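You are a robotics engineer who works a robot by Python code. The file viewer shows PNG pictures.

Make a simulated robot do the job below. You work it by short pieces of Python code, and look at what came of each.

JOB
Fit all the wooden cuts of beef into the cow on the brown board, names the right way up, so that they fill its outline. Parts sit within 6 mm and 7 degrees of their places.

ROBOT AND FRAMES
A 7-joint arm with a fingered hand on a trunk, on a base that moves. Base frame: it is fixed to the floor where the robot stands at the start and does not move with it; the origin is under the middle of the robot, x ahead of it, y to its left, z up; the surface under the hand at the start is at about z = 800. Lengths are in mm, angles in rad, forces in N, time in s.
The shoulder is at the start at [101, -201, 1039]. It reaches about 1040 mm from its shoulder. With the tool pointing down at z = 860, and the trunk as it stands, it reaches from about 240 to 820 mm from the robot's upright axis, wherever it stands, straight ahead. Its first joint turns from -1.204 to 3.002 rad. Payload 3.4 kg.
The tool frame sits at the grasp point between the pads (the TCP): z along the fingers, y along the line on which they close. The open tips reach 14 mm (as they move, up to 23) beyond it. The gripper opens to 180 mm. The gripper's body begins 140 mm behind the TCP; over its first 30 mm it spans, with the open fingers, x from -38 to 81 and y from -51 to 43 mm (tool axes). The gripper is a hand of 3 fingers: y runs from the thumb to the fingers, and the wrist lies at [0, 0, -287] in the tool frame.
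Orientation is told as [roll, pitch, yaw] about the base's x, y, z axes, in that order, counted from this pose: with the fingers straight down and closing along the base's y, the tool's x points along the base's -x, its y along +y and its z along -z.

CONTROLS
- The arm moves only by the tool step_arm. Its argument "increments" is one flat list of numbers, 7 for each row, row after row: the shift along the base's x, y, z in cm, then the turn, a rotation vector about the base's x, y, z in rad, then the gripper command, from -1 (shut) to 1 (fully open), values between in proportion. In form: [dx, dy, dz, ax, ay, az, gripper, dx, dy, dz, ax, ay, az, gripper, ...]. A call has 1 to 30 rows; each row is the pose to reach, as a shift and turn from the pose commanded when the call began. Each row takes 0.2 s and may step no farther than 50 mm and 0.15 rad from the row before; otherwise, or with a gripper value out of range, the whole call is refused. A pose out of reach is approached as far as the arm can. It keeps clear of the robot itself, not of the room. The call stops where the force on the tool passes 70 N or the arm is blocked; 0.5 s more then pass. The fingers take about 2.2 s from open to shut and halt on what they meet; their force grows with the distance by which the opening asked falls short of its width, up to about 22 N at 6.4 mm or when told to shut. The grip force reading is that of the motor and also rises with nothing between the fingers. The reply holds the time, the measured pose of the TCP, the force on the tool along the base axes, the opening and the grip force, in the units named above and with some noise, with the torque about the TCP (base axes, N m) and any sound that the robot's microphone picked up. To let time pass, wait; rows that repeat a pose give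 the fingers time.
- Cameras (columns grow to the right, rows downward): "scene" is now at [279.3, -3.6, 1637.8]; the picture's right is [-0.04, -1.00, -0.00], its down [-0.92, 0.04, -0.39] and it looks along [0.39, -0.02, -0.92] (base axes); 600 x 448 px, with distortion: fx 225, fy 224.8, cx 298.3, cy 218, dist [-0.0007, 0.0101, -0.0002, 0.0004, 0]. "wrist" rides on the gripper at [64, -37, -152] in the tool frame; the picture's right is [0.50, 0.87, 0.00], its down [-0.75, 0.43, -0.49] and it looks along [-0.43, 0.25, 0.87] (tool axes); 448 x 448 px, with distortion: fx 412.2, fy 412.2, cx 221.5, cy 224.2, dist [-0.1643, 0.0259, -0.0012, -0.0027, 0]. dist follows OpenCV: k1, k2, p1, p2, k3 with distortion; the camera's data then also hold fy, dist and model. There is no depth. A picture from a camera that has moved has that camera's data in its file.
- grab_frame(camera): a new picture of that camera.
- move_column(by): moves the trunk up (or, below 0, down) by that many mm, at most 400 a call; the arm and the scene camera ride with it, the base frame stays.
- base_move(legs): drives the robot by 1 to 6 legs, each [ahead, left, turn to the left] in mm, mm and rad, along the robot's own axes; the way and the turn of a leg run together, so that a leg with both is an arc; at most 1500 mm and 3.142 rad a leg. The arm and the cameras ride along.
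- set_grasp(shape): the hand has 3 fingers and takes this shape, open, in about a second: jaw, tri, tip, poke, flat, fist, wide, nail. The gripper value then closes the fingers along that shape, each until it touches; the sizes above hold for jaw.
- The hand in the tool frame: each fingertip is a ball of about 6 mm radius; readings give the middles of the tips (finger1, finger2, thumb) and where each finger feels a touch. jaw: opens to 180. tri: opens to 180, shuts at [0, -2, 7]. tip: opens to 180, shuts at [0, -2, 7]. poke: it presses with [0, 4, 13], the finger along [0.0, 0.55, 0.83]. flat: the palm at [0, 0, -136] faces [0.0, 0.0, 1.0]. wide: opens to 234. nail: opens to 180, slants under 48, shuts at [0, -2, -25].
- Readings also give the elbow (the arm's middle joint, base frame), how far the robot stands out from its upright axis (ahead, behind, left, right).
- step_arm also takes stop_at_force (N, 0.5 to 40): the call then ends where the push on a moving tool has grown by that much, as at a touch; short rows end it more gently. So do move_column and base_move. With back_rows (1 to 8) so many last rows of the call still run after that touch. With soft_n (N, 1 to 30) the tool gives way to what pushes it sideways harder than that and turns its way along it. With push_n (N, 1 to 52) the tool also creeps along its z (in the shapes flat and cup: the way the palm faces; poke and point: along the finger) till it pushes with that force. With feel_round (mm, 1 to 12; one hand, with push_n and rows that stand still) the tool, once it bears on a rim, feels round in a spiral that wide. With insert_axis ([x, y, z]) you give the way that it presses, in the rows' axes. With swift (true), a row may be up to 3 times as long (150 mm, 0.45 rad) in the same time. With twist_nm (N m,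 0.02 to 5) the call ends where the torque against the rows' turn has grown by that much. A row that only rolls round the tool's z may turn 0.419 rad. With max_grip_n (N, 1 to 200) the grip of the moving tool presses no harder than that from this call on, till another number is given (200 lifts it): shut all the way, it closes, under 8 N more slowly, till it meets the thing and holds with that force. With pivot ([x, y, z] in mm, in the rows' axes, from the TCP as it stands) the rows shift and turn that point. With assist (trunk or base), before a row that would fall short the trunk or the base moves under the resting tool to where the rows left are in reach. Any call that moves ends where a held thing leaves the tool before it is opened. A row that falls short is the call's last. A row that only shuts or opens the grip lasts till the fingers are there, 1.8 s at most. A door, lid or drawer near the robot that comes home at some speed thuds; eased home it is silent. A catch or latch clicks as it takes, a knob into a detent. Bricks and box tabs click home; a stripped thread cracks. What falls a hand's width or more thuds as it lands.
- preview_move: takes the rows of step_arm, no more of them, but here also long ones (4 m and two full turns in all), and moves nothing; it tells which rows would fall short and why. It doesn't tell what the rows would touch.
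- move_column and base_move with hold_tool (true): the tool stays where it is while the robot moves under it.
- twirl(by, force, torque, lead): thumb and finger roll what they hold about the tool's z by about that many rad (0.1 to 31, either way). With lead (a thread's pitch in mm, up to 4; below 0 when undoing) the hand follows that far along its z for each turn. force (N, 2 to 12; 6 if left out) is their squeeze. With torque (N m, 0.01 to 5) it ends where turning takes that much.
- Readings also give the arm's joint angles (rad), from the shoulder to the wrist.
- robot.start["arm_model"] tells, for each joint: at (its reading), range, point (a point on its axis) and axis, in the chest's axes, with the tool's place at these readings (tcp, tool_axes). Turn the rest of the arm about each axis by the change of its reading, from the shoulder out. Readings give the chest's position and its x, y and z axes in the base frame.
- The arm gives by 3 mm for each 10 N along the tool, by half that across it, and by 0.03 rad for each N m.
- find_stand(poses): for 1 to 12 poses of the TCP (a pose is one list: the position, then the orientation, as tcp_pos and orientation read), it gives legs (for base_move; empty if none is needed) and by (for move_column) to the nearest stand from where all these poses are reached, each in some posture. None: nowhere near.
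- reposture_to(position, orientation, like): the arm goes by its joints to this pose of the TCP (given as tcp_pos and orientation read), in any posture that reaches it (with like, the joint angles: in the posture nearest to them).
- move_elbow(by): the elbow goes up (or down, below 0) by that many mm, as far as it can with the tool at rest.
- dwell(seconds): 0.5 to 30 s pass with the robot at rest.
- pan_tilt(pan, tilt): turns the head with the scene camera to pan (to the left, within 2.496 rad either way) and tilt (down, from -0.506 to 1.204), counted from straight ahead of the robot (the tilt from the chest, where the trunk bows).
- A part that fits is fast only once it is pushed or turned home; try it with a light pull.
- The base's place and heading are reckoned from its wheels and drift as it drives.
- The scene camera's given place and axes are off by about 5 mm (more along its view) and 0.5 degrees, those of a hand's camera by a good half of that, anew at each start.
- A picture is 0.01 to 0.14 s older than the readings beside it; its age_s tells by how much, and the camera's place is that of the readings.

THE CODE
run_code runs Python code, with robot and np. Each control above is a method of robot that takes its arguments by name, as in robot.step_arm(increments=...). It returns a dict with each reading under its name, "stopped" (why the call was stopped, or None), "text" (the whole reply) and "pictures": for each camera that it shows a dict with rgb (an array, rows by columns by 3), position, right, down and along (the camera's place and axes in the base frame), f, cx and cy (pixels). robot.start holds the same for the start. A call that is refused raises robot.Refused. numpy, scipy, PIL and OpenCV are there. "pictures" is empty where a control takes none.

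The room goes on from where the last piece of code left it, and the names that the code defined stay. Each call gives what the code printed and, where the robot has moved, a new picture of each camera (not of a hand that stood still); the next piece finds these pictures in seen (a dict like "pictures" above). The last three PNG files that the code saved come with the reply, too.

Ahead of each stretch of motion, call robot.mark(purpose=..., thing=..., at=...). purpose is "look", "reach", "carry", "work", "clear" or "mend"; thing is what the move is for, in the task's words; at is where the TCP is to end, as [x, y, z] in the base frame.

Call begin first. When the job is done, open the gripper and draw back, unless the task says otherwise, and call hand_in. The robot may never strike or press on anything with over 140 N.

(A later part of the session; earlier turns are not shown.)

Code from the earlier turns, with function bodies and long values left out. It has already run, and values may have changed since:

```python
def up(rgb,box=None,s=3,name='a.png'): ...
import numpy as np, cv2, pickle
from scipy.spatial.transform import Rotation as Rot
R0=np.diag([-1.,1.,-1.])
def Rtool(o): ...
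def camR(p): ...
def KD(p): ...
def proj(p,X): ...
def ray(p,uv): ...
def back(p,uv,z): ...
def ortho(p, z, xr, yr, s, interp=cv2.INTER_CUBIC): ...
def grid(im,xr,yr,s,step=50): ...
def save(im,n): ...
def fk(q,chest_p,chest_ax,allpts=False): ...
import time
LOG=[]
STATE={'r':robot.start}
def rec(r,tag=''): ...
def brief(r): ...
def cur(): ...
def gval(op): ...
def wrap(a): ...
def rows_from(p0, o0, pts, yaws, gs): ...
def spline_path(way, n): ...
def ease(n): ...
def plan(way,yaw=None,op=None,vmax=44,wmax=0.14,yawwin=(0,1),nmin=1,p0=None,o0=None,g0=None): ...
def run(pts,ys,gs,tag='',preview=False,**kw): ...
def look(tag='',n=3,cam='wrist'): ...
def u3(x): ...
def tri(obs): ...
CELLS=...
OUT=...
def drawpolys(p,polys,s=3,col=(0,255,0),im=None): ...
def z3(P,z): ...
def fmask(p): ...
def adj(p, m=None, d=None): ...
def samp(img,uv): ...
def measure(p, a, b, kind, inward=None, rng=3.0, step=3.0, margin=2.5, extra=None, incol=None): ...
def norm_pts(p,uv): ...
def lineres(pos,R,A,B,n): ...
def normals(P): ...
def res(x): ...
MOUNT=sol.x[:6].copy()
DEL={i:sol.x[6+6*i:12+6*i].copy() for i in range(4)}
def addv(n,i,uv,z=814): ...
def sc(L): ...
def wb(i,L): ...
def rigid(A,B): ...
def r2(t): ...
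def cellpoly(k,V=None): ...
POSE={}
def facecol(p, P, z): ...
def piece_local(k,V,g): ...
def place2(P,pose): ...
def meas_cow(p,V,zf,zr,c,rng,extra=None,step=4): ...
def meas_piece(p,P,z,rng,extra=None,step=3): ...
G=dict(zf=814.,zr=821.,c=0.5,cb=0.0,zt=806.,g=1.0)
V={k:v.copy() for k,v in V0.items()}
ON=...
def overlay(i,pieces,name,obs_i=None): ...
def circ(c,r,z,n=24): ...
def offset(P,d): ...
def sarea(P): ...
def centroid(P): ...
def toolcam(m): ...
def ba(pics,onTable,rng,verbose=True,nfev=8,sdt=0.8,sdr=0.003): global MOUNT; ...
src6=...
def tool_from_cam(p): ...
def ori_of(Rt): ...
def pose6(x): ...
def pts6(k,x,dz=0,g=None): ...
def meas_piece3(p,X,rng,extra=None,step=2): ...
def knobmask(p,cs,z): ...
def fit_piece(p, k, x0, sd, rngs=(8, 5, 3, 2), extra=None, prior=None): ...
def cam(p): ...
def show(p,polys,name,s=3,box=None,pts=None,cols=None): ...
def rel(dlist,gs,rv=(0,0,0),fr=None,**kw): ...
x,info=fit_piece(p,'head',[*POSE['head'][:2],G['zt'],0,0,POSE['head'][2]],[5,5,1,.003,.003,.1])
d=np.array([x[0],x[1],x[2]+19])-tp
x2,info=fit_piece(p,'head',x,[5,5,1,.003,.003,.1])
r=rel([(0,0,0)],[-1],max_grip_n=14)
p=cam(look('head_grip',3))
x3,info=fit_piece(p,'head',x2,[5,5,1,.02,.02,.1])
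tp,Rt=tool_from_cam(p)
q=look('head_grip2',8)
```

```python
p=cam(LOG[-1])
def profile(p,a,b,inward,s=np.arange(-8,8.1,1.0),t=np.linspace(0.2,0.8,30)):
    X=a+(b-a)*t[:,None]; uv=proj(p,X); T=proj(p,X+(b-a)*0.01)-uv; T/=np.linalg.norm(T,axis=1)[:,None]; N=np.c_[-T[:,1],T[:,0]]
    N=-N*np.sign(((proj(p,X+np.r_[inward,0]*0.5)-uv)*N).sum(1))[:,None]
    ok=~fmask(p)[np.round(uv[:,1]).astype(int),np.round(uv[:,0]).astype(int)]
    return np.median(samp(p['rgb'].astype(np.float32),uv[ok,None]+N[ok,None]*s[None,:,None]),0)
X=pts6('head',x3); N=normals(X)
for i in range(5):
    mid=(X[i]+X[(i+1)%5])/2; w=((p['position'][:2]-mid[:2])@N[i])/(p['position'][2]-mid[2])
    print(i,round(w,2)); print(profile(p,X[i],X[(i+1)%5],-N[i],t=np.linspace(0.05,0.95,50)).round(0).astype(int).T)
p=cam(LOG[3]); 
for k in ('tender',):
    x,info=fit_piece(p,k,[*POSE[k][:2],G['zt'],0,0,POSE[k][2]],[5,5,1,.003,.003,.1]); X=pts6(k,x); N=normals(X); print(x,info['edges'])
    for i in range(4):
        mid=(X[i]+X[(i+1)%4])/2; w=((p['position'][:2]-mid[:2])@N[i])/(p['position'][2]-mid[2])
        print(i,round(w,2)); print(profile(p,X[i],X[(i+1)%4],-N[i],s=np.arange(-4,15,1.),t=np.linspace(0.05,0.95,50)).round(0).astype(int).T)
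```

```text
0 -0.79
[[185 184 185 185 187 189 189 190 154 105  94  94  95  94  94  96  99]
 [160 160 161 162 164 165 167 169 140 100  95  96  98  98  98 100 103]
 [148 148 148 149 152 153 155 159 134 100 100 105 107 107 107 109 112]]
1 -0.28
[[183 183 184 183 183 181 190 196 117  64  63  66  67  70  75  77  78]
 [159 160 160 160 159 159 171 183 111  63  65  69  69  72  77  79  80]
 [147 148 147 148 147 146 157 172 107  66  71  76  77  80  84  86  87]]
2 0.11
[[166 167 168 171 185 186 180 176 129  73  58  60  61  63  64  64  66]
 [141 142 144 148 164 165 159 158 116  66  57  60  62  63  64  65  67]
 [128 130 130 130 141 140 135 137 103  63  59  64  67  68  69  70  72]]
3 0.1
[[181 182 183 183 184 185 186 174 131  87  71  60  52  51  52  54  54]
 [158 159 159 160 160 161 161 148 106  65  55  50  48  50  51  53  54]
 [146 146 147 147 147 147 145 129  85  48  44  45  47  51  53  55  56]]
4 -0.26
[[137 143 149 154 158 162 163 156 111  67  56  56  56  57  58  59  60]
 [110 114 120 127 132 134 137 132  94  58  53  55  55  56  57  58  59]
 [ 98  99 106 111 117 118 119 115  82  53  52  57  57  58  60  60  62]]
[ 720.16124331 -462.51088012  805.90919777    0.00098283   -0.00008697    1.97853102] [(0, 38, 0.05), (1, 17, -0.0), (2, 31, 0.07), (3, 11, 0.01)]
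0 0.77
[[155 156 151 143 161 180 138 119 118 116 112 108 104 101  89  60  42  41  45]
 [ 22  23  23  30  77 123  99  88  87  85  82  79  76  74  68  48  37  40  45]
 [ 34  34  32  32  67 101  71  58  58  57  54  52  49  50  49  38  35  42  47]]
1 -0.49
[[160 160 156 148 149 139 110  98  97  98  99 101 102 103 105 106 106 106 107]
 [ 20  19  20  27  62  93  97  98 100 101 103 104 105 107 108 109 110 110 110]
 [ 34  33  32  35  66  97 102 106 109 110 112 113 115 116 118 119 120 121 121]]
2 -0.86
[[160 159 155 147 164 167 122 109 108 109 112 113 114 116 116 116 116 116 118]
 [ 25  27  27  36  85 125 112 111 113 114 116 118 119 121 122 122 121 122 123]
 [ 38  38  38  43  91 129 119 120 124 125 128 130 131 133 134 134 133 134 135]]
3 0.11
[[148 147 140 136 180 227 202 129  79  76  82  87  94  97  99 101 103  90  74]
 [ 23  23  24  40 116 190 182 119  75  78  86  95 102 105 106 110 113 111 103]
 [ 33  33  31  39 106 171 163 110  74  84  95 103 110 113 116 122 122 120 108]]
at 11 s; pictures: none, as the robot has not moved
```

```python
src7=r'''
from scipy.special import ndtr
GEO=dict(b=0.45,h=11.0)
def stepf(x): return 1.35*ndtr(x/0.62)-0.35*ndtr(x/1.3)
WOOD=np.array([1,0.85,0.66]);WOOD/=np.linalg.norm(WOOD); WP=np.eye(3)-np.outer(WOOD,WOOD)
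def tmpl(prof,s,w1,w2,rng,sideknown=True):
    ds=np.arange(-rng,rng+.01,0.2); errs=[]
    for d in ds:
        a=stepf(s-d); b=stepf(s-d-w1); c=stepf(s-d-w1-w2)
        B=np.stack([1-a,(1-a)*(s-d)/8,a-b,b-c,c,c*(s-d-w1-w2)/8,(b-c)*(s-d-w1-w2/2)/8],1); n=B.shape[1]
        H=np.kron(B.T@B,np.eye(3)); g=(B.T@prof).ravel()
        Pm=np.zeros((3*n,3*n)); pv=np.zeros(3*n)
        for j,lam in ((1,0.05),(5,0.05),(6,0.3)): Pm[3*j:3*j+3,3*j:3*j+3]=lam*np.eye(3)
        Pm[6:9,6:9]=1.5*WP+0.03*np.outer(WOOD,WOOD); pv[6:9]=WOOD*255
        Pm[9:12,9:12]=0.7*WP+0.003*np.outer(WOOD,WOOD); pv[9:12]=WOOD*170
        x=np.linalg.solve(H+Pm,g+Pm@pv)
        errs.append(((B@x.reshape(n,3)-prof)**2).sum()+(x-pv)@Pm@(x-pv))
    errs=np.array(errs); j=errs.argmin()
    if j==0 or j==len(ds)-1: return None,errs[j]
    den=errs[j-1]-2*errs[j]+errs[j+1]
    return ds[j]+0.1*(errs[j-1]-errs[j+1])/den,errs[j]
def meas_t(p,X,rng,extra=None,seg=9.,nb=None,geo=None,reterr=False):
    # X: paint polygon in 3D. nb[i]: True where a neighbour lies right beyond edge i
    geo=geo or GEO; N3=normals(X); img=p['rgb'].astype(np.float32); fm=fmask(p) if extra is None else fmask(p)|extra; M=[]; E=[]; R=camR(p)
    col=facecol(p,X[:,:2],X[:,2].mean())
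    if col is None: return M
    for i in range(len(X)):
        a,b=X[i],X[(i+1)%len(X)]; L=np.linalg.norm(b-a); e=(b-a)/L; n3=np.r_[N3[i],0]; out=[]
        ns=max(1,int((L-4)/seg*2)-1)
        for c0 in (np.linspace(2+seg/2,L-2-seg/2,ns) if ns>1 else [L/2]):
            Y=a+e*(c0+np.linspace(-seg/2,seg/2,int(seg*2)))[:,None]; cc=(Y-p['position'])@R
            if (cc[:,2]<30).any() or (np.abs(cc[:,:2]/cc[:,2:])>0.75).any(): continue
            uv=proj(p,Y); T=uv[-1]-uv[0]; T/=np.linalg.norm(T); N=np.array([-T[1],T[0]]); m=Y.mean(0); um=proj(p,m)
            o=proj(p,np.array([m+n3,m+n3*geo['b']-[0,0,geo['b']],m+n3*geo['b']-[0,0,geo['h']]]))-um
            if o[0]@N<0: N=-N
            w1=max(0,o[1]@N); w2=max(0,o[2]@N-w1); hi=w1+w2+4+rng/2
            if nb is not None and nb[i]: w2=min(w2,2.5); hi=w1+2.5
            elif w2>9: w2=12; hi=w1+6
            s=np.arange(-5-rng,hi,0.5); Q=uv[:,None]+N*s[None,:,None]
            ok=(Q>0).all((1,2))&(Q<447).all((1,2))
            if ok.mean()<0.99: continue
            ok=~fm[np.round(Q[:,6:,1]).astype(int),np.round(Q[:,6:,0]).astype(int)].any(1)
            if ok.mean()<0.6: continue
            prof=np.median(samp(img,Q[ok]),0)
            fc=prof[2:6].mean(0)
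            if np.linalg.norm(fc/np.linalg.norm(fc)-col/np.linalg.norm(col))>0.2: continue
            d,err=tmpl(prof,s,w1,w2,rng)
            if d is None: continue
            out.append(proj(p,Y[ok].mean(0))+N*d); E.append(err/len(s))
        if out: M.append((i,np.array(out)))
    return (M,E) if reterr else M
def fit_fine(p,k,x0,sd,rngs=(4,2.4),extra=None,prior=None,nb=None):
    x=np.array(x0,float); pr=np.array(x0 if prior is None else prior,float); R=camR(p); sd=np.array(sd,float)
    for rng in rngs:
        ex=knobmask(p,[x[:2]],x[2]); ex=ex if extra is None else ex|extra
        M=meas_t(p,pts6(k,x),rng,ex,nb=nb)
        if not M: return x,dict(n=0,med=9,edges=[],sd=sd,M=M)
        e=np.concatenate([np.full(len(uv),i) for i,uv in M]); n=norm_pts(p,np.concatenate([uv for i,uv in M]))
        w=np.concatenate([np.full(len(uv),4/np.sqrt(max(1,len(uv)/3))) for i,uv in M]); s2=0.3
        def raw(y): X=pts6(k,y); return lineres(p['position'],R,X[e],X[(e+1)%len(X)],n)
        for it in range(8):
            r=raw(x); ww=w/np.sqrt(1+r*r/(s2*(6 if it<3 else 1))); h=np.array([1e-3]*3+[1e-6]*3)
            J=np.stack([(raw(x+np.eye(6)[j]*h[j])-r)/h[j] for j in range(6)],1)
            A=np.r_[J*ww[:,None],np.diag(1/sd)]; f=np.r_[r*ww,(x-pr)/sd]; x=x-np.linalg.lstsq(A,f,rcond=None)[0]
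    r=raw(x)
    return x,dict(n=len(r),med=round(float(np.median(np.abs(r))),2),edges=[(int(i),int((e==i).sum()),round(float(np.median(r[e==i])),2)) for i in np.unique(e)],sd=np.sqrt(np.diag(np.linalg.inv(A.T@A))).round(4),M=M)
def pinfo(i): return {a:b for a,b in i.items() if a!='M'}
'''
exec(src7)
tests=[(3,'tender'),(3,'tail'),(3,'head'),(4,'head'),(4,'tender'),(2,'navel'),(2,'chuck'),(2,'tender'),(2,'head'),(0,'srib'),(0,'neck')]
FX={}
t=time.time()
for i,k in tests:
    p=cam(LOG[i]); x,info=fit_piece(p,k,[*POSE[k][:2],G['zt'],0,0,POSE[k][2]],[5,5,1,.003,.003,.1]); xf,inf2=fit_fine(p,k,x,[5,5,1,.003,.003,.1]); FX[i,k]=xf
    print(i,k,x.round(3),'\n     ',xf.round(3),inf2['med'],inf2['edges'])
print(time.time()-t)
for b in (0.3,0.45,0.6,0.8):
    print(b,[round(np.mean([np.median(meas_t(cam(LOG[i]),pts6(k,FX[i,k]),2,geo=dict(b=b,h=h),reterr=True)[1]) for i,k in tests if i>=2]),1) for h in (9,10,11,12,13)])
```

```text
3 tender [ 720.161 -462.511  805.909    0.001   -0.       1.979] 
      [ 719.749 -462.063  806.419    0.      -0.       1.978] 0.07 [(0, 16, -0.04), (1, 6, 0.0), (2, 12, -0.09), (3, 2, -0.0)]
3 tail [ 775.036 -339.122  805.603    0.001    0.001    0.343] 
      [ 774.189 -339.062  806.376   -0.       0.       0.344] 0.08 [(0, 7, 0.0), (1, 2, -0.15), (3, 13, -0.08), (4, 5, -0.03)]
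3 head [ 624.839 -357.819  806.262    0.001   -0.001    0.124] 
      [ 625.452 -357.684  804.806   -0.001   -0.002    0.124] 0.36 [(0, 6, -0.07), (1, 7, 0.02), (2, 12, 1.25), (3, 5, -0.1), (4, 13, 0.39)]
4 head [ 626.671 -358.067  807.066    0.003    0.001    0.125] 
      [ 627.486 -357.487  806.155    0.001    0.001    0.113] 0.28 [(0, 2, -0.04), (1, 9, -0.03), (2, 9, 0.22), (3, 5, -0.12), (4, 11, 1.88)]
4 tender [ 718.457 -462.31   806.027    0.001    0.001    2.081] 
      [ 721.733 -462.664  805.075    0.002    0.003    2.009] 0.26 [(0, 8, 0.32), (1, 6, -0.0), (2, 1, 0.63)]
2 navel [ 491.869 -376.273  807.555   -0.001   -0.001    0.674] 
      [ 492.194 -377.344  806.79    -0.001   -0.       0.67 ] 0.05 [(0, 8, 0.0), (1, 4, 0.05), (2, 12, 0.04), (3, 11, 0.04), (4, 12, 0.03)]
2 chuck [ 549.226 -490.796  809.212   -0.001   -0.003   -0.606] 
      [ 549.994 -491.652  807.933   -0.      -0.003   -0.607] 0.1 [(0, 12, 0.04), (1, 11, 0.12), (2, 14, 0.08), (3, 9, 0.12)]
2 tender [ 722.356 -463.789  806.307    0.002    0.       1.976] 
      [ 722.147 -463.442  806.329    0.002    0.       1.98 ] 0.07 [(0, 14, 0.01), (1, 6, -0.01), (2, 6, 0.03), (3, 3, -0.09)]
2 head [ 626.158 -358.378  807.417   -0.002   -0.002    0.117] 
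      [ 627.225 -358.279  806.323   -0.004   -0.002    0.111] 0.23 [(0, 6, -0.02), (1, 13, 0.04), (2, 12, 0.36), (3, 5, -0.1), (4, 21, 0.64)]
0 srib [463.268 411.189 808.023   0.001   0.     -1.129] 
      [463.886 411.978 807.129   0.      0.003  -1.126] 0.09 [(0, 14, -0.02), (1, 10, 0.17), (2, 18, -0.03), (3, 11, 0.24)]
0 neck [334.827 429.677 805.488  -0.005   0.002   1.507] 
      [335.488 429.012 805.586  -0.005   0.002   1.509] 0.06 [(0, 7, 0.01), (1, 21, -0.0), (2, 9, -0.06)]
14.445711851119995
0.3 [np.float64(48.5), np.float64(41.6), np.float64(39.8), np.float64(42.1), np.float64(45.7)]
0.45 [np.float64(40.5), np.float64(33.9), np.float64(31.7), np.float64(35.6), np.float64(40.6)]
0.6 [np.float64(38.1), np.float64(31.3), np.float64(29.7), np.float64(34.4), np.float64(40.6)]
0.8 [np.float64(38.7), np.float64(32.3), np.float64(31.5), np.float64(37.2), np.float64(41.2)]
at 11 s; pictures: none, as the robot has not moved
```

```python
GEO.update(b=0.6,h=10.8)
def meas_piece(p,P,z,rng,extra=None,step=3):
    ex=knobmask(p,[centroid(P)],z); ex=ex if extra is None else ex|extra
    return meas_t(p,z3(P,z),rng,ex)
ON[4]=['head','tender','tail']; ON[1]=['round','ribeye','flank','rump','head']
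t=time.time()
for rng in (3.4,2.6): obs,r,idx=ba([0,1,2,3,4],ON,rng); print(time.time()-t)
p=cam(LOG[6]); xg,info=fit_fine(p,'head',x3*[1,1,1,0,0,1],[5,5,1,.02,.02,.1]); tp,Rt=tool_from_cam(p); print(xg,pinfo(info)); print('knob in tool',Rt.T@(xg[:3]-tp))
c=centroid(cellpoly('head',V)); print(c)
p0,o0=cur(); off=(tp-xg[:3])[:2]; yaw=o0[2]-xg[5]; tgt=np.r_[c+r2(-xg[5])@off,866]
pl=plan([p0+[0,0,68],[tgt[0],tgt[1]-25,892],tgt],yaw=yaw,op=0)
print(len(pl[0]),run(*pl,preview=True)['text']); print(pl[0].round(0)[:5])
```

```text
n 1993 med 0.098 mount [ 2.4346 -3.0963 -0.5595  0.0013  0.004   0.0052] sd [0.3339 0.3716 1.0705 0.0015 0.0015 0.0017]
{'zf': 811.36, 'zr': 820.8, 'c': -0.05, 'cb': -0.45, 'zt': 806.36, 'g': 1.14, 'cf': 0.34} [1.12 1.15 0.13 0.09 1.13 0.04 0.24]
[[-0.0023 -0.0138 -0.5342  0.0009 -0.0016  0.0012]
 [ 0.0059  0.2041  0.5815  0.001  -0.001  -0.0005]
 [-0.0641  0.4419  0.0245  0.0005  0.0029 -0.0001]
 [ 0.2821 -0.7259  0.6229  0.0027  0.0001 -0.0013]
 [ 0.1163  0.1229 -0.688  -0.0015 -0.0012 -0.0018]]
15.94701862335205
n 2030 med 0.097 mount [ 2.4138 -3.1321 -0.73    0.0011  0.0042  0.0045] sd [0.3335 0.3716 1.0709 0.0015 0.0015 0.0017]
{'zf': 811.49, 'zr': 820.88, 'c': -0.09, 'cb': -0.48, 'zt': 806.42, 'g': 1.16, 'cf': 0.36} [1.13 1.16 0.13 0.09 1.13 0.04 0.24]
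[[-0.2023 -0.0808 -0.5514  0.0009 -0.0013  0.0013]
 [ 0.2096  0.0865  0.7384  0.0011 -0.0002 -0.0005]
 [ 0.2516  0.4328  0.1076  0.0004  0.0036  0.    ]
 [ 0.4849 -0.6593  0.5687  0.0026  0.0003 -0.0012]
 [-0.4887  0.2217 -0.8705 -0.0019 -0.0028 -0.0017]]
31.72012686729431
[ 628.49348628 -357.47696136  806.34677918   -0.00730007    0.00075501    0.11536447] {'n': 38, 'med': 0.06, 'edges': [(0, 3, -0.02), (1, 8, 0.04), (2, 11, 0.02), (3, 5, -0.01), (4, 11, 0.08)], 'sd': array([0.0823, 0.0511, 0.3606, 0.0078, 0.0073, 0.0021])}
knob in tool [-2.85488208  0.52068473 20.74666295]
[561.41447666 192.54300861]
16 every row is in reach
fingertips at the last pose, as now bent (base frame): [[558.0, 202.0, 860.0], [571.0, 191.0, 860.0], [554.0, 184.0, 861.0]]
[[ 625. -356.  843.]
 [ 624. -351.  876.]
 [ 620. -314.  893.]
 [ 614. -272.  894.]
 [ 609. -229.  894.]]
at 11 s; pictures: scene, wrist
```

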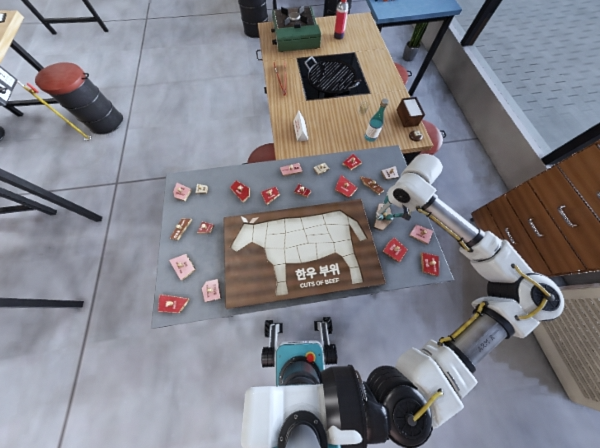

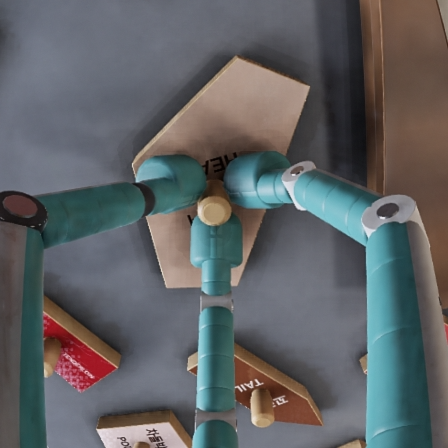

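```python
def inhand_from(p,x):
    # piece pose in the camera frame
    t,R=pose6(x); C=camR(p); return C.T@(t-p['position']),C.T@R
def x_from_inhand(p,ih):
    C=camR(p); t=p['position']+C@ih[0]; R=C@ih[1]; z=R[:,2]; ax=np.cross([0,0,1],z); s=np.linalg.norm(ax); rv=ax/max(s,1e-12)*np.arcsin(s)
    Rz=Rot.from_rotvec(rv).as_matrix().T@R; return np.r_[t,rv[0],rv[1],np.arctan2(Rz[1,0],Rz[0,0])]
IH=inhand_from(p,xg)
robot.mark(purpose='carry',thing='head cut',at=[float(tgt[0]),float(tgt[1]),843])
r=run(*pl); brief(r)
p=cam(look('head_hover',5))
x0=x_from_inhand(p,IH); xh,info=fit_fine(p,'head',x0,[2,2,1,.02,.02,.05]); print(x0,xh,pinfo(info))
O=offset(np.array([V[n] for n in OUT]),G['c'])
show(p,[pts6('head',xh),z3(O,G['zr'])]+[z3(cellpoly(k,V),G['zf']) for k in CELLS],'w.png',cols=[(0,255,255),(255,255,0)]+[(0,255,0)]*21)
up(p['rgb'],None,3,'w1.png')
```

```text
{'stopped': None, 'time_s': 15.1, 'tcp_pos': [561.7, 194.9, 866.7], 'orientation': [-0.009, 0.007, -0.713], 'contact_force': [-0.7, -0.5, -0.6], 'opening': 11.9, 'grip_force': 13.8, 'joint angles': [2.091, -0.023, -1.522, 1.571, 1.822, -1.616, 0.745], 'robot x, y, heading': [4.7, -0.0, 0.0]}
[563.27177063 194.29929483 847.56031669  -0.01132585   0.01574054  -0.00292713] [563.34603728 194.17472481 847.84301192  -0.01605954   0.01114778  -0.01412628] {'n': 38, 'med': 0.13, 'edges': [(0, 3, 0.04), (1, 8, 0.1), (2, 11, -0.03), (3, 5, -0.13), (4, 11, 0.11)], 'sd': array([0.0813, 0.0543, 0.3747, 0.0075, 0.0081, 0.0022])}
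at 15 s; pictures: scene, wrist, w.png, w1.png
```

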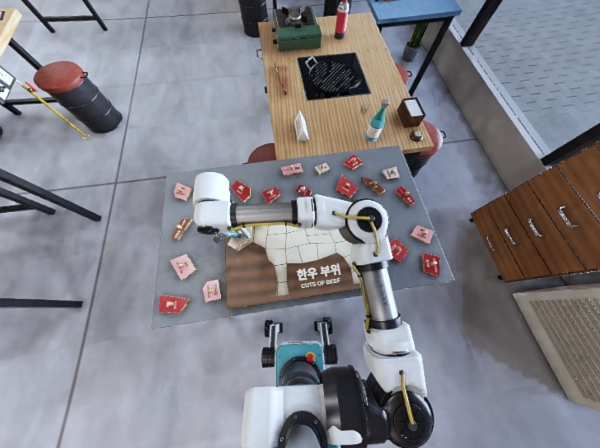

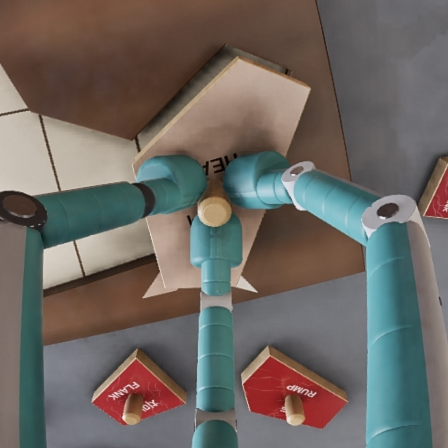

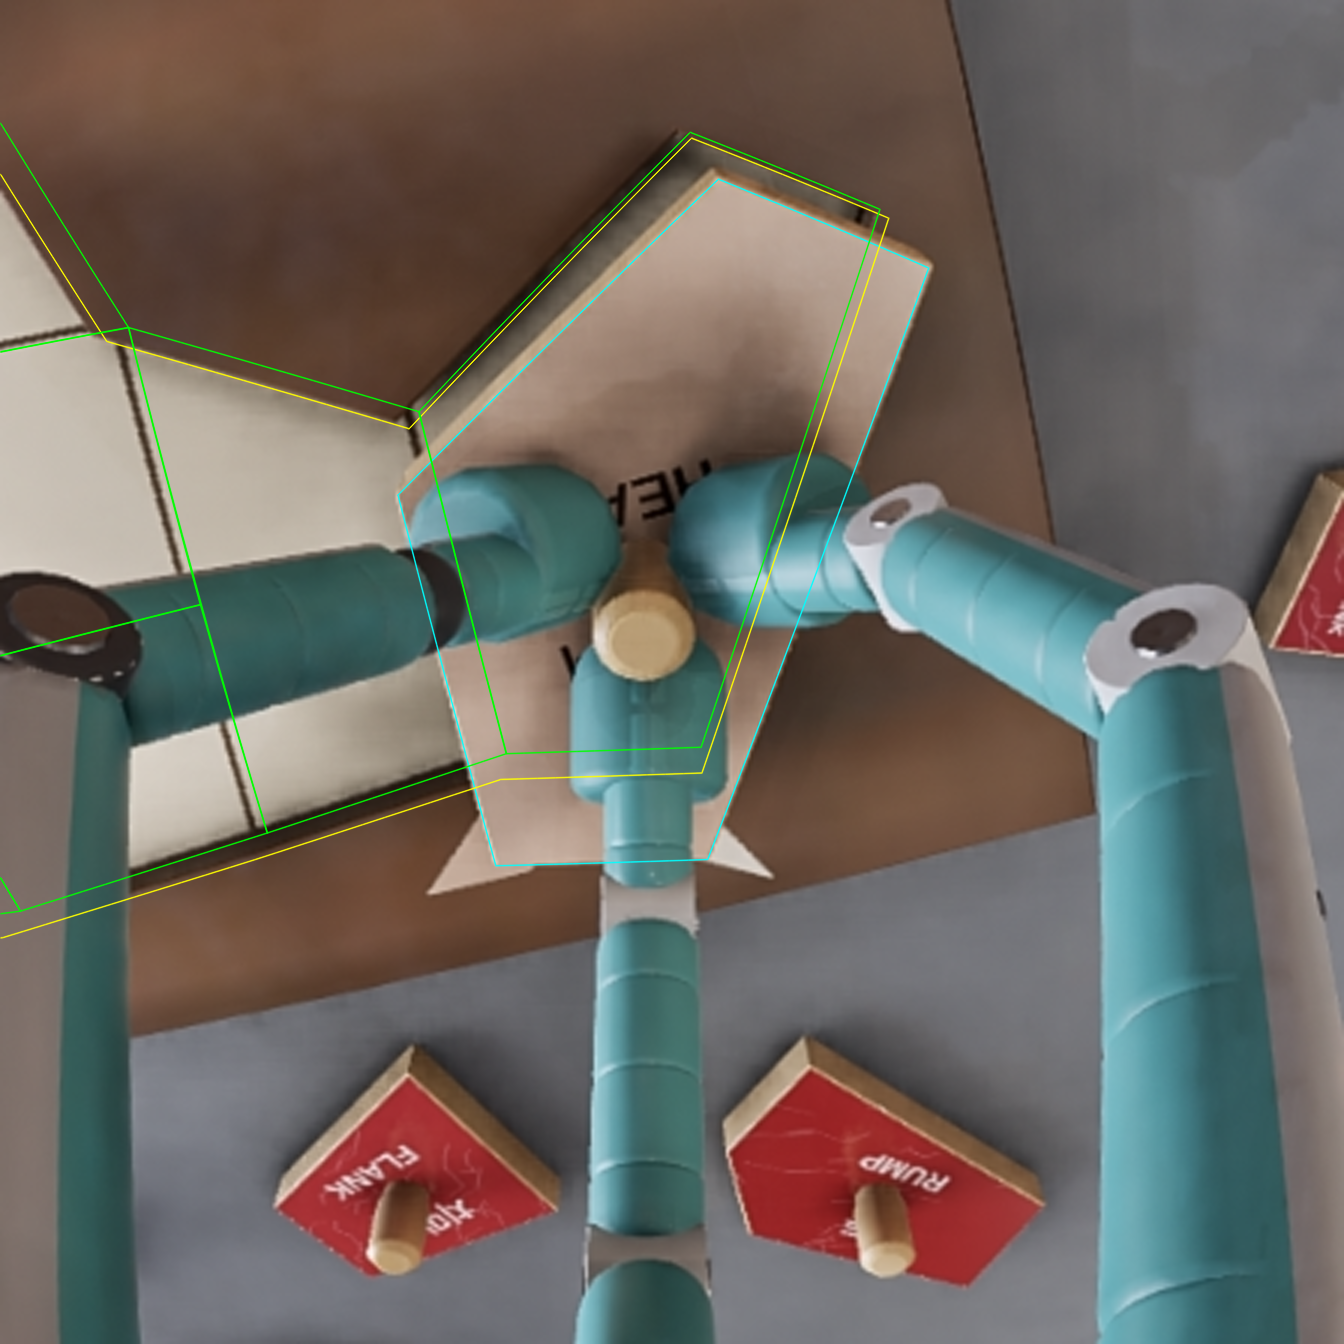

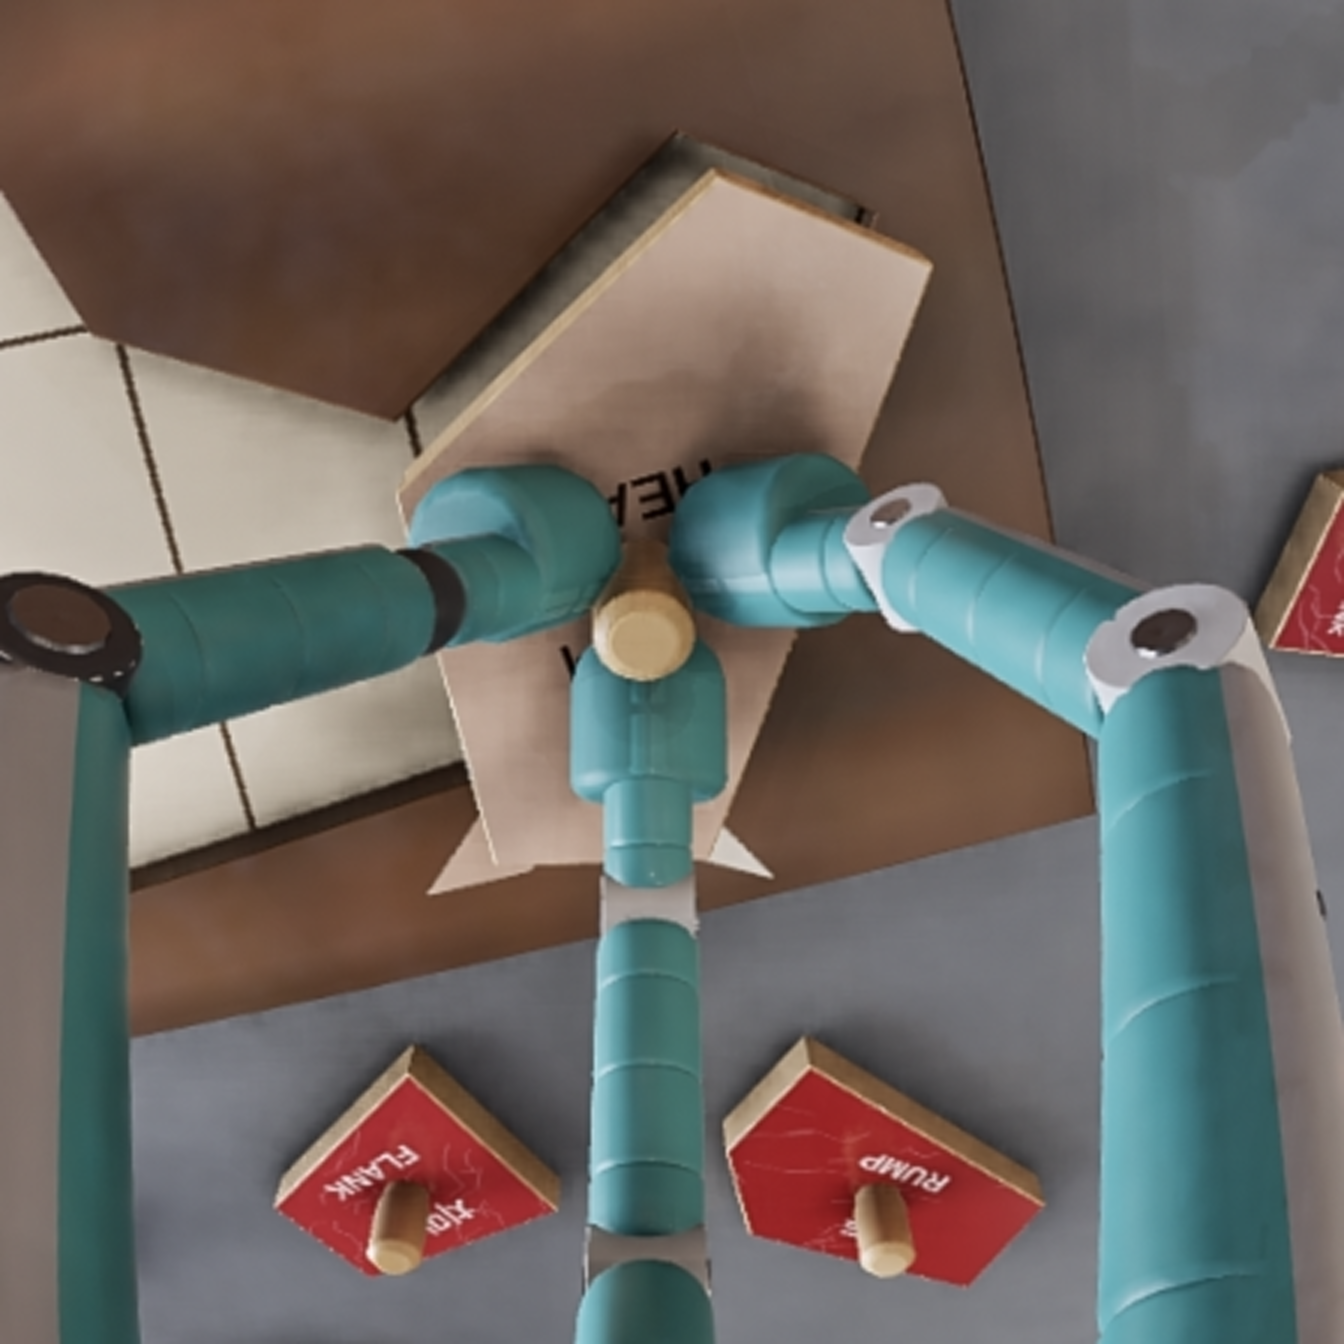

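```python
src8=r'''
PLACED={}            # name -> pose (x,y,theta) in the board/world frame
TABLE=set(POSE)-{'head'}
GOOD={'knuckle','neck','srib','hshank','skirt','rump','flank','round','ribeye','navel','chuck','tender','point','tail','shoulder'}
def prismmask(p,X,h,dil=3):
    m=np.zeros((448,448),np.uint8); Y=offset(X,0.8); Y=np.c_[Y,X[:,2]]
    Y=np.concatenate([a+(b-a)*np.linspace(0,1,5)[:,None] for a,b in zip(Y,np.roll(Y,-1,0))]); Y=np.r_[Y,Y-[0,0,h]]
    c=(Y-p['position'])@camR(p); ok=(c[:,2]>30)&(np.abs(c[:,:2]/c[:,2:])<1.1).all(1)
    if ok.sum()<3: return m>0
    cv2.fillConvexPoly(m,cv2.convexHull(np.round(proj(p,Y[ok])).astype(np.int32)),1)
    if dil: m=cv2.dilate(m,cv2.getStructuringElement(cv2.MORPH_ELLIPSE,(2*dil+1,2*dil+1)))
    return m>0
def inview(p,xy,z,lim=0.62):
    c=(np.r_[xy[:2],z]-p['position'])@camR(p); return c[2]>30 and (np.abs(c[:2]/c[2])<lim).all()
def nbflags(k,placed):
    C=CELLS[k]; out=[]; P=cellpoly(k,V); N=normals(P)
    for i in range(len(C)):
        hit=False
        for t in (0.2,0.5,0.8):
            m=P[i]+(P[(i+1)%len(C)]-P[i])*t+N[i]*3
            own=[j for j in CELLS if cv2.pointPolygonTest(cellpoly(j,V).astype(np.float32),tuple(map(float,m)),False)>0]
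            hit|=(not own) or own[0] in placed
        out.append(hit)
    return out
def zplaced(): return G['zf']+GEO['h']
def gather(p,l,rng,fine=True):
    # l: log entry with 'table','placed','held'
    obs=[]; hm=np.zeros((448,448),bool)
    if l.get('held'): hm=prismmask(p,pts6(l['held'][0],x_from_inhand(p,l['held'][1])),GEO['h'],4)
    zp=zplaced(); km=knobmask(p,[PLACED[k] for k in l['placed']],zp)|knobmask(p,[POSE[k] for k in l['table']],G['zt']); pm=hm|km
    for k in l['placed']: pm=pm|prismmask(p,z3(place2(piece_local(k,V,G['g']),PLACED[k]),zp),GEO['h'],3)
    for kind,key,uv in meas_cow(p,V,G['zf'],G['zr'],G['c'],rng,extra=pm,step=3): obs.append((kind,key,uv))
    B=np.array([V[n] for n in BRD]); N=normals(B); bm=np.zeros((448,448),np.uint8)
    for i in range(4):
        a,b=B[i],B[(i+1)%4]
        if ((p['position'][:2]-a)@N[i])/(p['position'][2]-G['zr'])<-0.05:
            uv=measure(p,np.r_[a,G['zr']],np.r_[b,G['zr']],'any',inward=-N[i],rng=rng,step=6,margin=5,extra=pm)
            if len(uv): obs.append(('brd',i,uv))
    if (p['position'][2]>G['zr']): brdm=prismmask(p,z3(B,G['zr']),0,2) if all(inview(p,b,G['zr'],1.1) for b in B) else np.zeros((448,448),bool)
    for k in l['table']:
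        if k in GOOD and inview(p,POSE[k],G['zt']):
            X=z3(place2(piece_local(k,V,G['g']),POSE[k]),G['zt'])
            for e,uv in (meas_t(p,X,rng,hm|km|brdm) if fine else meas_piece3(p,X,rng,hm|km|brdm,step=4)): obs.append(('top',(k,e),uv))
    for k in l['placed']:
        if inview(p,PLACED[k],zp,0.7):
            X=z3(place2(piece_local(k,V,G['g']),PLACED[k]),zp)
            for e,uv in (meas_t(p,X,rng,hm|km,nb=nbflags(k,l['placed'])) if fine else meas_piece3(p,X,rng,hm|km,step=4)): obs.append(('pl',(k,e),uv))
    return obs
def seg3(kind,key):
    if kind=='in': return np.r_[V[key[0]],G['zf']],np.r_[V[key[1]],G['zf']]
    if kind=='brd': return np.r_[V[BRD[key]],G['zr']],np.r_[V[BRD[(key+1)%4]],G['zr']]
    if kind in('top','pl'):
        X=z3(place2(piece_local(key[0],V,G['g']),(POSE if kind=='top' else PLACED)[key[0]]),G['zt'] if kind=='top' else zplaced()); return X[key[1]],X[(key[1]+1)%len(X)]
    X=z3(offset(np.array([V[n] for n in OUT]),G[{'base':'cb','rim':'c','rimfar':'cf'}[kind]]),G['zf'] if kind=='base' else G['zr']); return X[key],X[(key+1)%len(X)]
WK={'in':1,'rim':0.8,'base':0.6,'rimfar':0.4,'brd':0.4,'top':0.5,'pl':0.8}
def localize(i,rngs=(9,5,3,2.4),d0=None,sdt=3.,sdz=1.2,sdr=0.004,sdy=None,verbose=True):
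    l=LOG[i]; fmask(l); d=np.zeros(6) if d0 is None else np.array(d0,float); pr=d.copy(); sd=np.r_[sdt,sdt,sdz,sdr,sdr,sdy or sdr]
    for rng in rngs:
        p=adj(l,None,d); obs=gather(p,l,rng,fine=rng<=3)
        S=[seg3(k,key) for k,key,uv in obs]; A=np.concatenate([np.tile(s[0],(len(o[2]),1)) for s,o in zip(S,obs)]); B=np.concatenate([np.tile(s[1],(len(o[2]),1)) for s,o in zip(S,obs)])
        n=norm_pts(p,np.concatenate([o[2] for o in obs])); w=np.concatenate([np.full(len(o[2]),4*WK[o[0]]/np.sqrt(max(1,len(o[2])/4))) for o in obs]); s2=0.3 if rng<=3 else (rng/4)**2
        def raw(y): q=adj(l,None,y); return lineres(q['position'],camR(q),A,B,n)
        for it in range(8):
            r=raw(d); ww=w/np.sqrt(1+r*r/(s2*(6 if it<3 else 1))); h=np.array([1e-3]*3+[1e-6]*3)
            J=np.stack([(raw(d+np.eye(6)[j]*h[j])-r)/h[j] for j in range(6)],1)
            Aa=np.r_[J*ww[:,None],np.diag(1/sd)]; d=d-np.linalg.lstsq(Aa,np.r_[r*ww,(d-pr)/sd],rcond=None)[0]
    r=raw(d); DEL[i]=d; l['obs']=obs; p=adj(l,None,d); j=0; st={}
    for o in obs: st.setdefault(o[0],[]).append(r[j:j+len(o[2])]); j+=len(o[2])
    cov=np.linalg.inv(Aa.T@Aa); tp,_=tool_from_cam(p); v=tp-[0,0,30]-p['position']; Jt=np.c_[np.eye(3),-np.array([[0,-v[2],v[1]],[v[2],0,-v[0]],[-v[1],v[0],0]])]
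    l['sdtcp']=np.sqrt(np.diag(Jt@cov@Jt.T)); l['med']=float(np.median(np.abs(r)))
    if verbose: print(' loc',i,'d',d[:3].round(2),d[3:].round(4),'sd',l['sdtcp'].round(2),{k:(len(np.concatenate(x)),round(float(np.median(np.abs(np.concatenate(x)))),2)) for k,x in st.items()})
    return p
def showloc(i,name,xh=None,s=2,box=None):
    l=LOG[i]; p=adj(l,None,DEL[i]); polys=[z3(offset(np.array([V[n] for n in OUT]),G['c']),G['zr'])]+[z3(cellpoly(k,V),G['zf']) for k in CELLS if k not in l['placed']]
    cols=[(255,255,0)]+[(0,255,0)]*(len(polys)-1)
    for k in l['placed']: polys.append(z3(place2(piece_local(k,V,G['g']),PLACED[k]),zplaced())); cols.append((255,0,255))
    if xh is not None: polys.append(pts6(l['held'][0],xh)); cols.append((0,255,255))
    show(p,polys,name,s=s,cols=cols,pts=np.concatenate([o[2] for o in l['obs']]),box=box)
'''
exec(src8)
c0=adj(LOG[0],None,DEL[0]); c1=adj(LOG[1],None,DEL[1])
BRD=['Q1','Q2','Q3','Q4']
V['Q1']=back(c0,u3([(455,906)]),G['zr'])[0][:2]; V['Q4']=back(c0,u3([(829,86)]),G['zr'])[0][:2]; V['Q2']=back(c1,u3([(158,938)]),G['zr'])[0][:2]; V['Q3']=V['Q4']+V['Q2']-V['Q1']
print([V[n] for n in BRD]); VN=list(V)
for i,l in enumerate(LOG):
    l['placed']=[]; l['table']=sorted(TABLE|({'head'} if i<5 else set())); l['held']=None
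GOOD.add('head')
IH=inhand_from(cam(LOG[7]),xh); LOG[7]['held']=('head',IH); LOG[5]['held']=LOG[6]['held']=('head',inhand_from(cam(LOG[6]),xg))
p=localize(7); showloc(7,'w.png',x_from_inhand(p,IH),s=3); print(x_from_inhand(p,IH),centroid(cellpoly('head',V)))
```

```text
[array([643.91160359, 273.60898026]), array([ 702.44126952, -275.9818369 ]), array([ 369.98969199, -313.19940118]), array([311.46002606, 236.39141597])]
 loc 7 d [1.72 1.5  0.  ] [0.0021 0.0024 0.0017] sd [0.06 0.08 0.17] {'in': (25, 0.1), 'base': (25, 0.07), 'rimfar': (24, 0.33), 'rim': (29, 0.18), 'brd': (48, 0.9), 'top': (78, 0.11)}
[564.68214343 196.17073744 847.62636495  -0.01394659   0.013531    -0.012441  ] [561.41447666 192.54300861]
at 15 s; pictures: w.png
```

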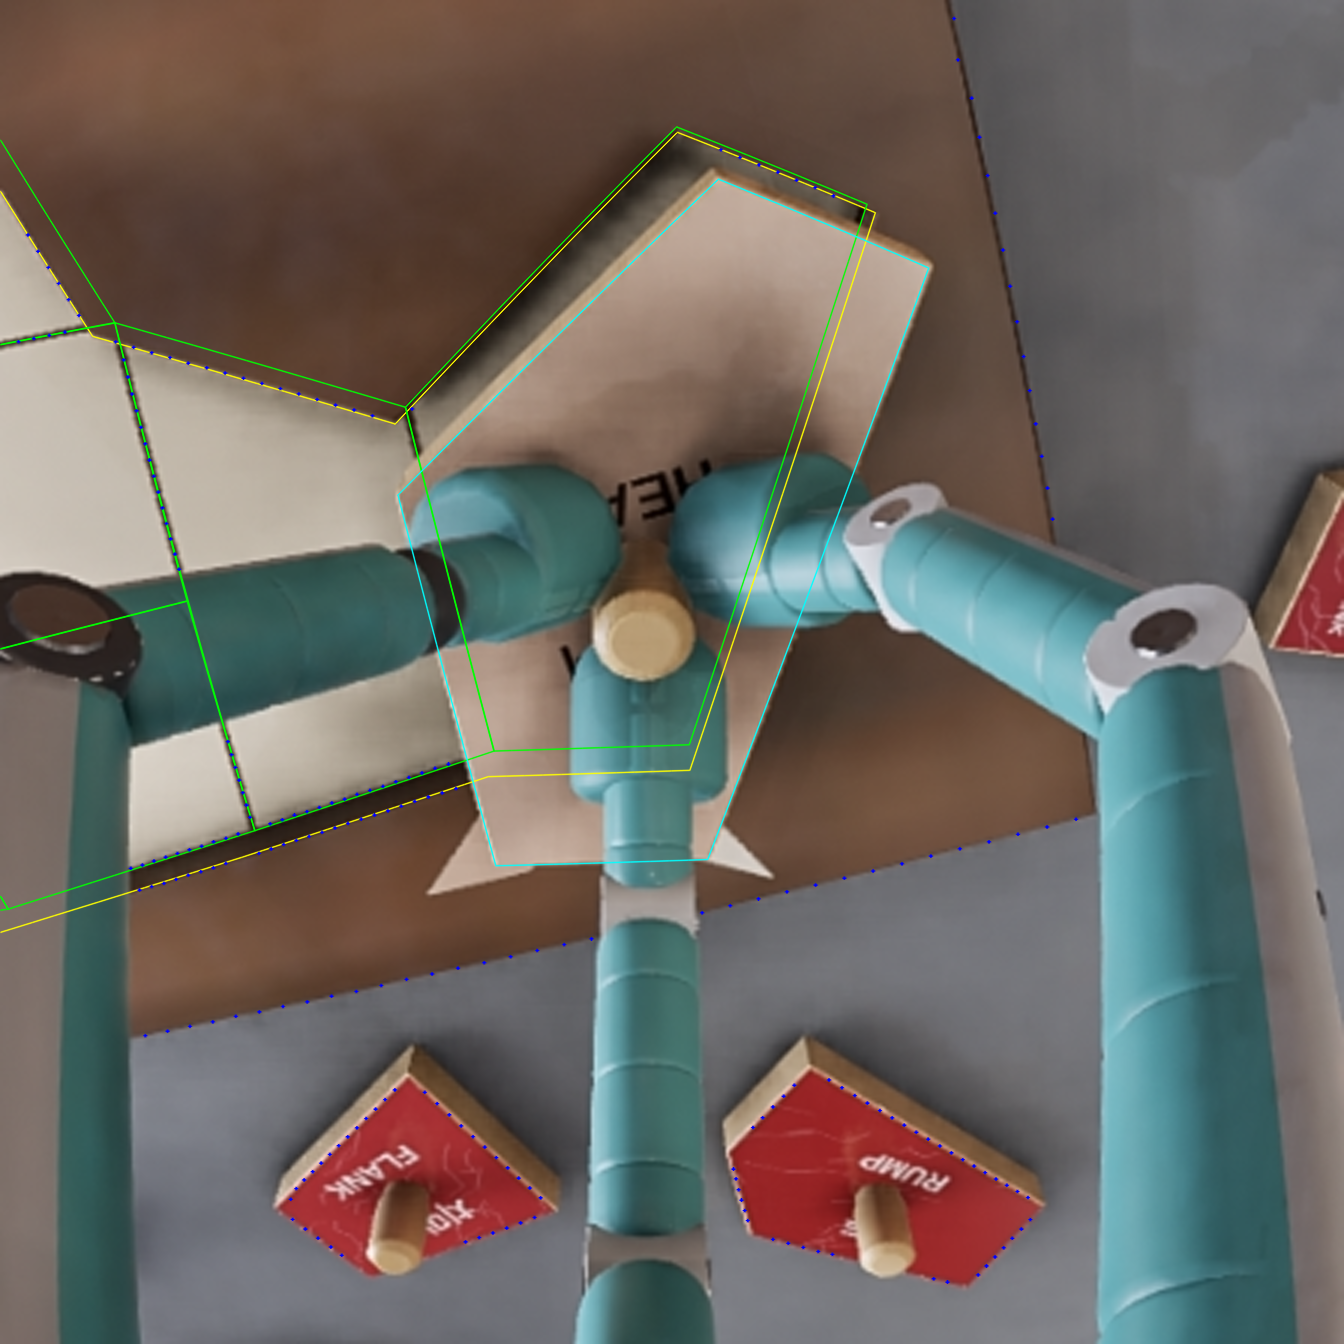

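```python
src9=r'''
MOVES=[]
def observe(k,tag,n=4,refit=True,rngs=(6,3,2.4),usedel=True,verbose=True):
    global IH
    l=look(tag,n); i=len(LOG)-1; l['placed']=sorted(PLACED); l['table']=sorted(TABLE); l['held']=(k,IH)
    dprev=DEL.get(i-1,np.zeros(6)) if usedel else np.zeros(6)
    p=adj(l,None,dprev); p['fm']=fmask(l)
    if refit:
        x0=x_from_inhand(p,IH); xh,info=fit_fine(p,k,x0,[2,2,.7,.015,.015,.05],rngs=(4,2.4))
        if verbose: print(' inhand change',(xh-x0)[:3].round(2),(xh-x0)[3:].round(4),info['med'],info['edges'],'sd',info['sd'][[0,1,5]])
        IH=inhand_from(p,xh); l['held']=(k,IH); l['hM']=info['M']
    p=localize(i,rngs=rngs,d0=np.r_[dprev[:3],0,0,0],verbose=verbose)
    x=x_from_inhand(p,IH); tp,Rt=tool_from_cam(p); l['x']=x; l['tp']=tp; l['Rt']=Rt
    c=centroid(cellpoly(k,V))
    if verbose: print(' piece-cell',(x[:2]-c).round(2),'bottom over floor',round(x[2]-GEO['h']-G['zf'],2),'tilt',x[3:5].round(4),'th',round(x[5],4),'tool',ori_of(Rt).round(4))
    return x,tp,Rt
def corr(x,tp,goal,z,level=1.0):
    rv=np.r_[-x[3:5]*level,goal[2]-x[5]]; v=x[:3]-[0,0,GEO['h']]-tp
    bot=x[:3]+np.cross(np.r_[x[3:5],0],[0,0,-GEO['h']])
    d=np.r_[goal[:2],z]-bot-np.cross(rv,v); return d,rv
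'''
exec(src9)
x=x_from_inhand(p,IH); tp,Rt=tool_from_cam(p); goal=np.r_[centroid(cellpoly('head',V)),0]
d,rv=corr(x,tp,goal,G['zr']+2.5,level=0.8); print(d,rv)
r=rel([d*[.8,.8,.5],d],[-1,-1],rv,[.8,1]); brief(r)
x,tp,Rt=observe('head','head_low'); showloc(len(LOG)-1,'w.png',x)
```

```text
[ -3.4803806   -3.85524036 -24.25160174] [ 0.01115727 -0.0108248   0.012441  ]
{'stopped': None, 'time_s': 15.9, 'tcp_pos': [557.6, 190.6, 844.1], 'orientation': [0.007, 0.008, -0.702], 'contact_force': [-0.5, -0.2, 0.0], 'opening': 11.9, 'grip_force': 14.0, 'joint angles': [2.075, 0.007, -1.56, 1.639, 1.792, -1.56, 0.763], 'robot x, y, heading': [4.7, -0.0, 0.0]}
 inhand change [ 0.27  0.14 -0.25] [ 0.0034 -0.0112  0.0014] 0.19 [(0, 3, -0.12), (1, 8, 0.19), (2, 10, -0.14), (3, 5, 0.05), (4, 11, 0.39)] sd [0.0762 0.0531 0.0021]
 loc 8 d [0.58 1.85 0.49] [0.0024 0.0027 0.0005] sd [0.08 0.08 0.16] {'in': (23, 0.1), 'base': (24, 0.12), 'rimfar': (22, 0.21), 'rim': (18, 0.19), 'brd': (43, 1.0), 'top': (70, 0.1)}
 piece-cell [ 0.24 -1.  ] bottom over floor 0.76 tilt [ 0.0021 -0.0094] th -0.0005 tool [ 0.0086  0.0076 -0.6999]
at 16 s; pictures: scene, wrist, w.png
```

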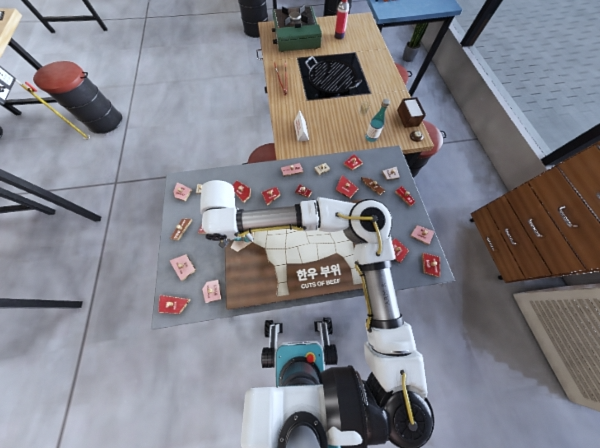

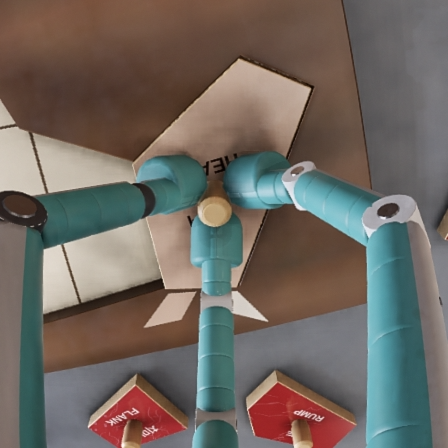

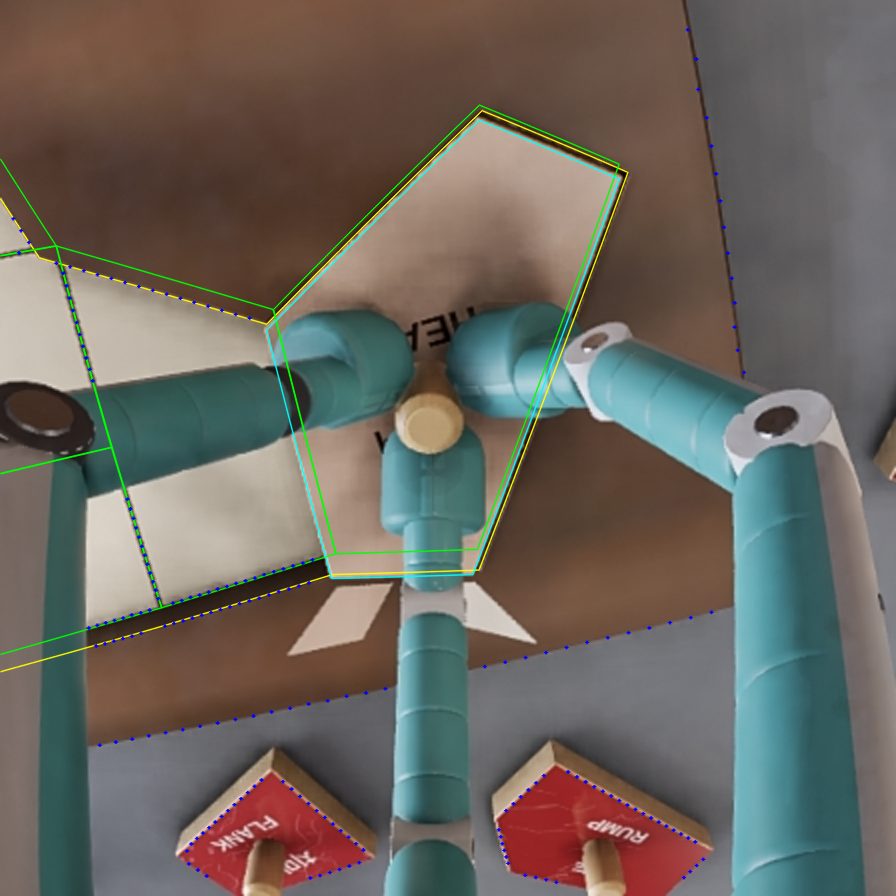

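```python
def corr(x,tp,goal,z,level=1.0):
    rv=np.r_[-x[3:5]*level,goal[2]-x[5]]; hv=np.array([0,0,-GEO['h']])
    bot=x[:3]+hv+np.cross(np.r_[x[3:5],0],hv)
    return np.r_[goal[:2],z]-bot-np.cross(rv,bot-tp),rv
r=rel([(-0.1,0.6,-2.5)],[-1],stop_at_force=3); brief(r)
x,tp,Rt=observe('head','head_seat')
r=rel([(0,0,0)],[gval(30)]); brief(r)
l=look('head_open',4); i=len(LOG)-1; PLACED['head']=np.r_[x[:2],x[5]]; l['placed']=['head']; l['table']=sorted(TABLE); l['held']=None
p=localize(i,rngs=(4,2.4),d0=DEL[i-1]); p['fm']=fmask(l)
xf,info=fit_fine(p,'head',np.r_[x[:2],zplaced(),0,0,x[5]],[2,2,1,.003,.003,.05],nb=nbflags('head',[])); print(xf[:2]-goal[:2],xf[2:],pinfo(info))
up(l['rgb'],(110,30,340,330),4,'w.png')
```

```text
{'stopped': None, 'time_s': 16.3, 'tcp_pos': [557.7, 190.7, 843.8], 'orientation': [0.007, 0.008, -0.702], 'contact_force': [0.7, -1.2, 2.6], 'opening': 12.0, 'grip_force': 14.3, 'joint angles': [2.073, 0.007, -1.56, 1.639, 1.791, -1.559, 0.763], 'robot x, y, heading': [4.7, -0.0, 0.0]}
 inhand change [ 0.01 -0.02 -0.09] [ 0.0041 -0.0054 -0.0006] 0.13 [(0, 3, -0.09), (1, 8, 0.15), (2, 11, -0.09), (3, 5, 0.04), (4, 11, 0.39)] sd [0.0758 0.0529 0.002 ]
 loc 9 d [0.56 1.75 0.63] [0.0026 0.0028 0.0004] sd [0.08 0.09 0.17] {'in': (23, 0.1), 'base': (24, 0.11), 'rimfar': (23, 0.16), 'rim': (18, 0.19), 'brd': (43, 1.0), 'top': (70, 0.1)}
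 piece-cell [ 0.27 -1.01] bottom over floor 0.52 tilt [ 0.0069 -0.0151] th -0.0012 tool [ 0.0093  0.0079 -0.7   ]
{'stopped': None, 'time_s': 18.1, 'tcp_pos': [556.9, 191.7, 841.5], 'orientation': [0.01, 0.001, -0.7], 'contact_force': [1.3, 0.7, -0.6], 'opening': 25.3, 'grip_force': 5.9, 'joint angles': [2.073, 0.007, -1.564, 1.641, 1.787, -1.557, 0.764], 'robot x, y, heading': [4.7, -0.0, 0.0]}
 loc 10 d [0.58 2.53 0.17] [-0.0003  0.0018  0.0017] sd [0.05 0.04 0.12] {'in': (23, 0.07), 'base': (26, 0.13), 'rimfar': (25, 0.22), 'rim': (17, 0.44), 'brd': (44, 0.74), 'top': (65, 0.17), 'pl': (38, 0.23)}
[ 0.21902099 -1.09823616] [823.1394534   -0.00026485  -0.00149323   0.0001028 ] {'n': 37, 'med': 0.13, 'edges': [(0, 3, -0.12), (1, 8, 0.17), (2, 10, -0.03), (3, 5, 0.0), (4, 11, 0.27)], 'sd': array([0.063 , 0.0462, 0.1997, 0.0027, 0.0028, 0.0015])}
at 18 s; pictures: scene, wrist, w.png
```

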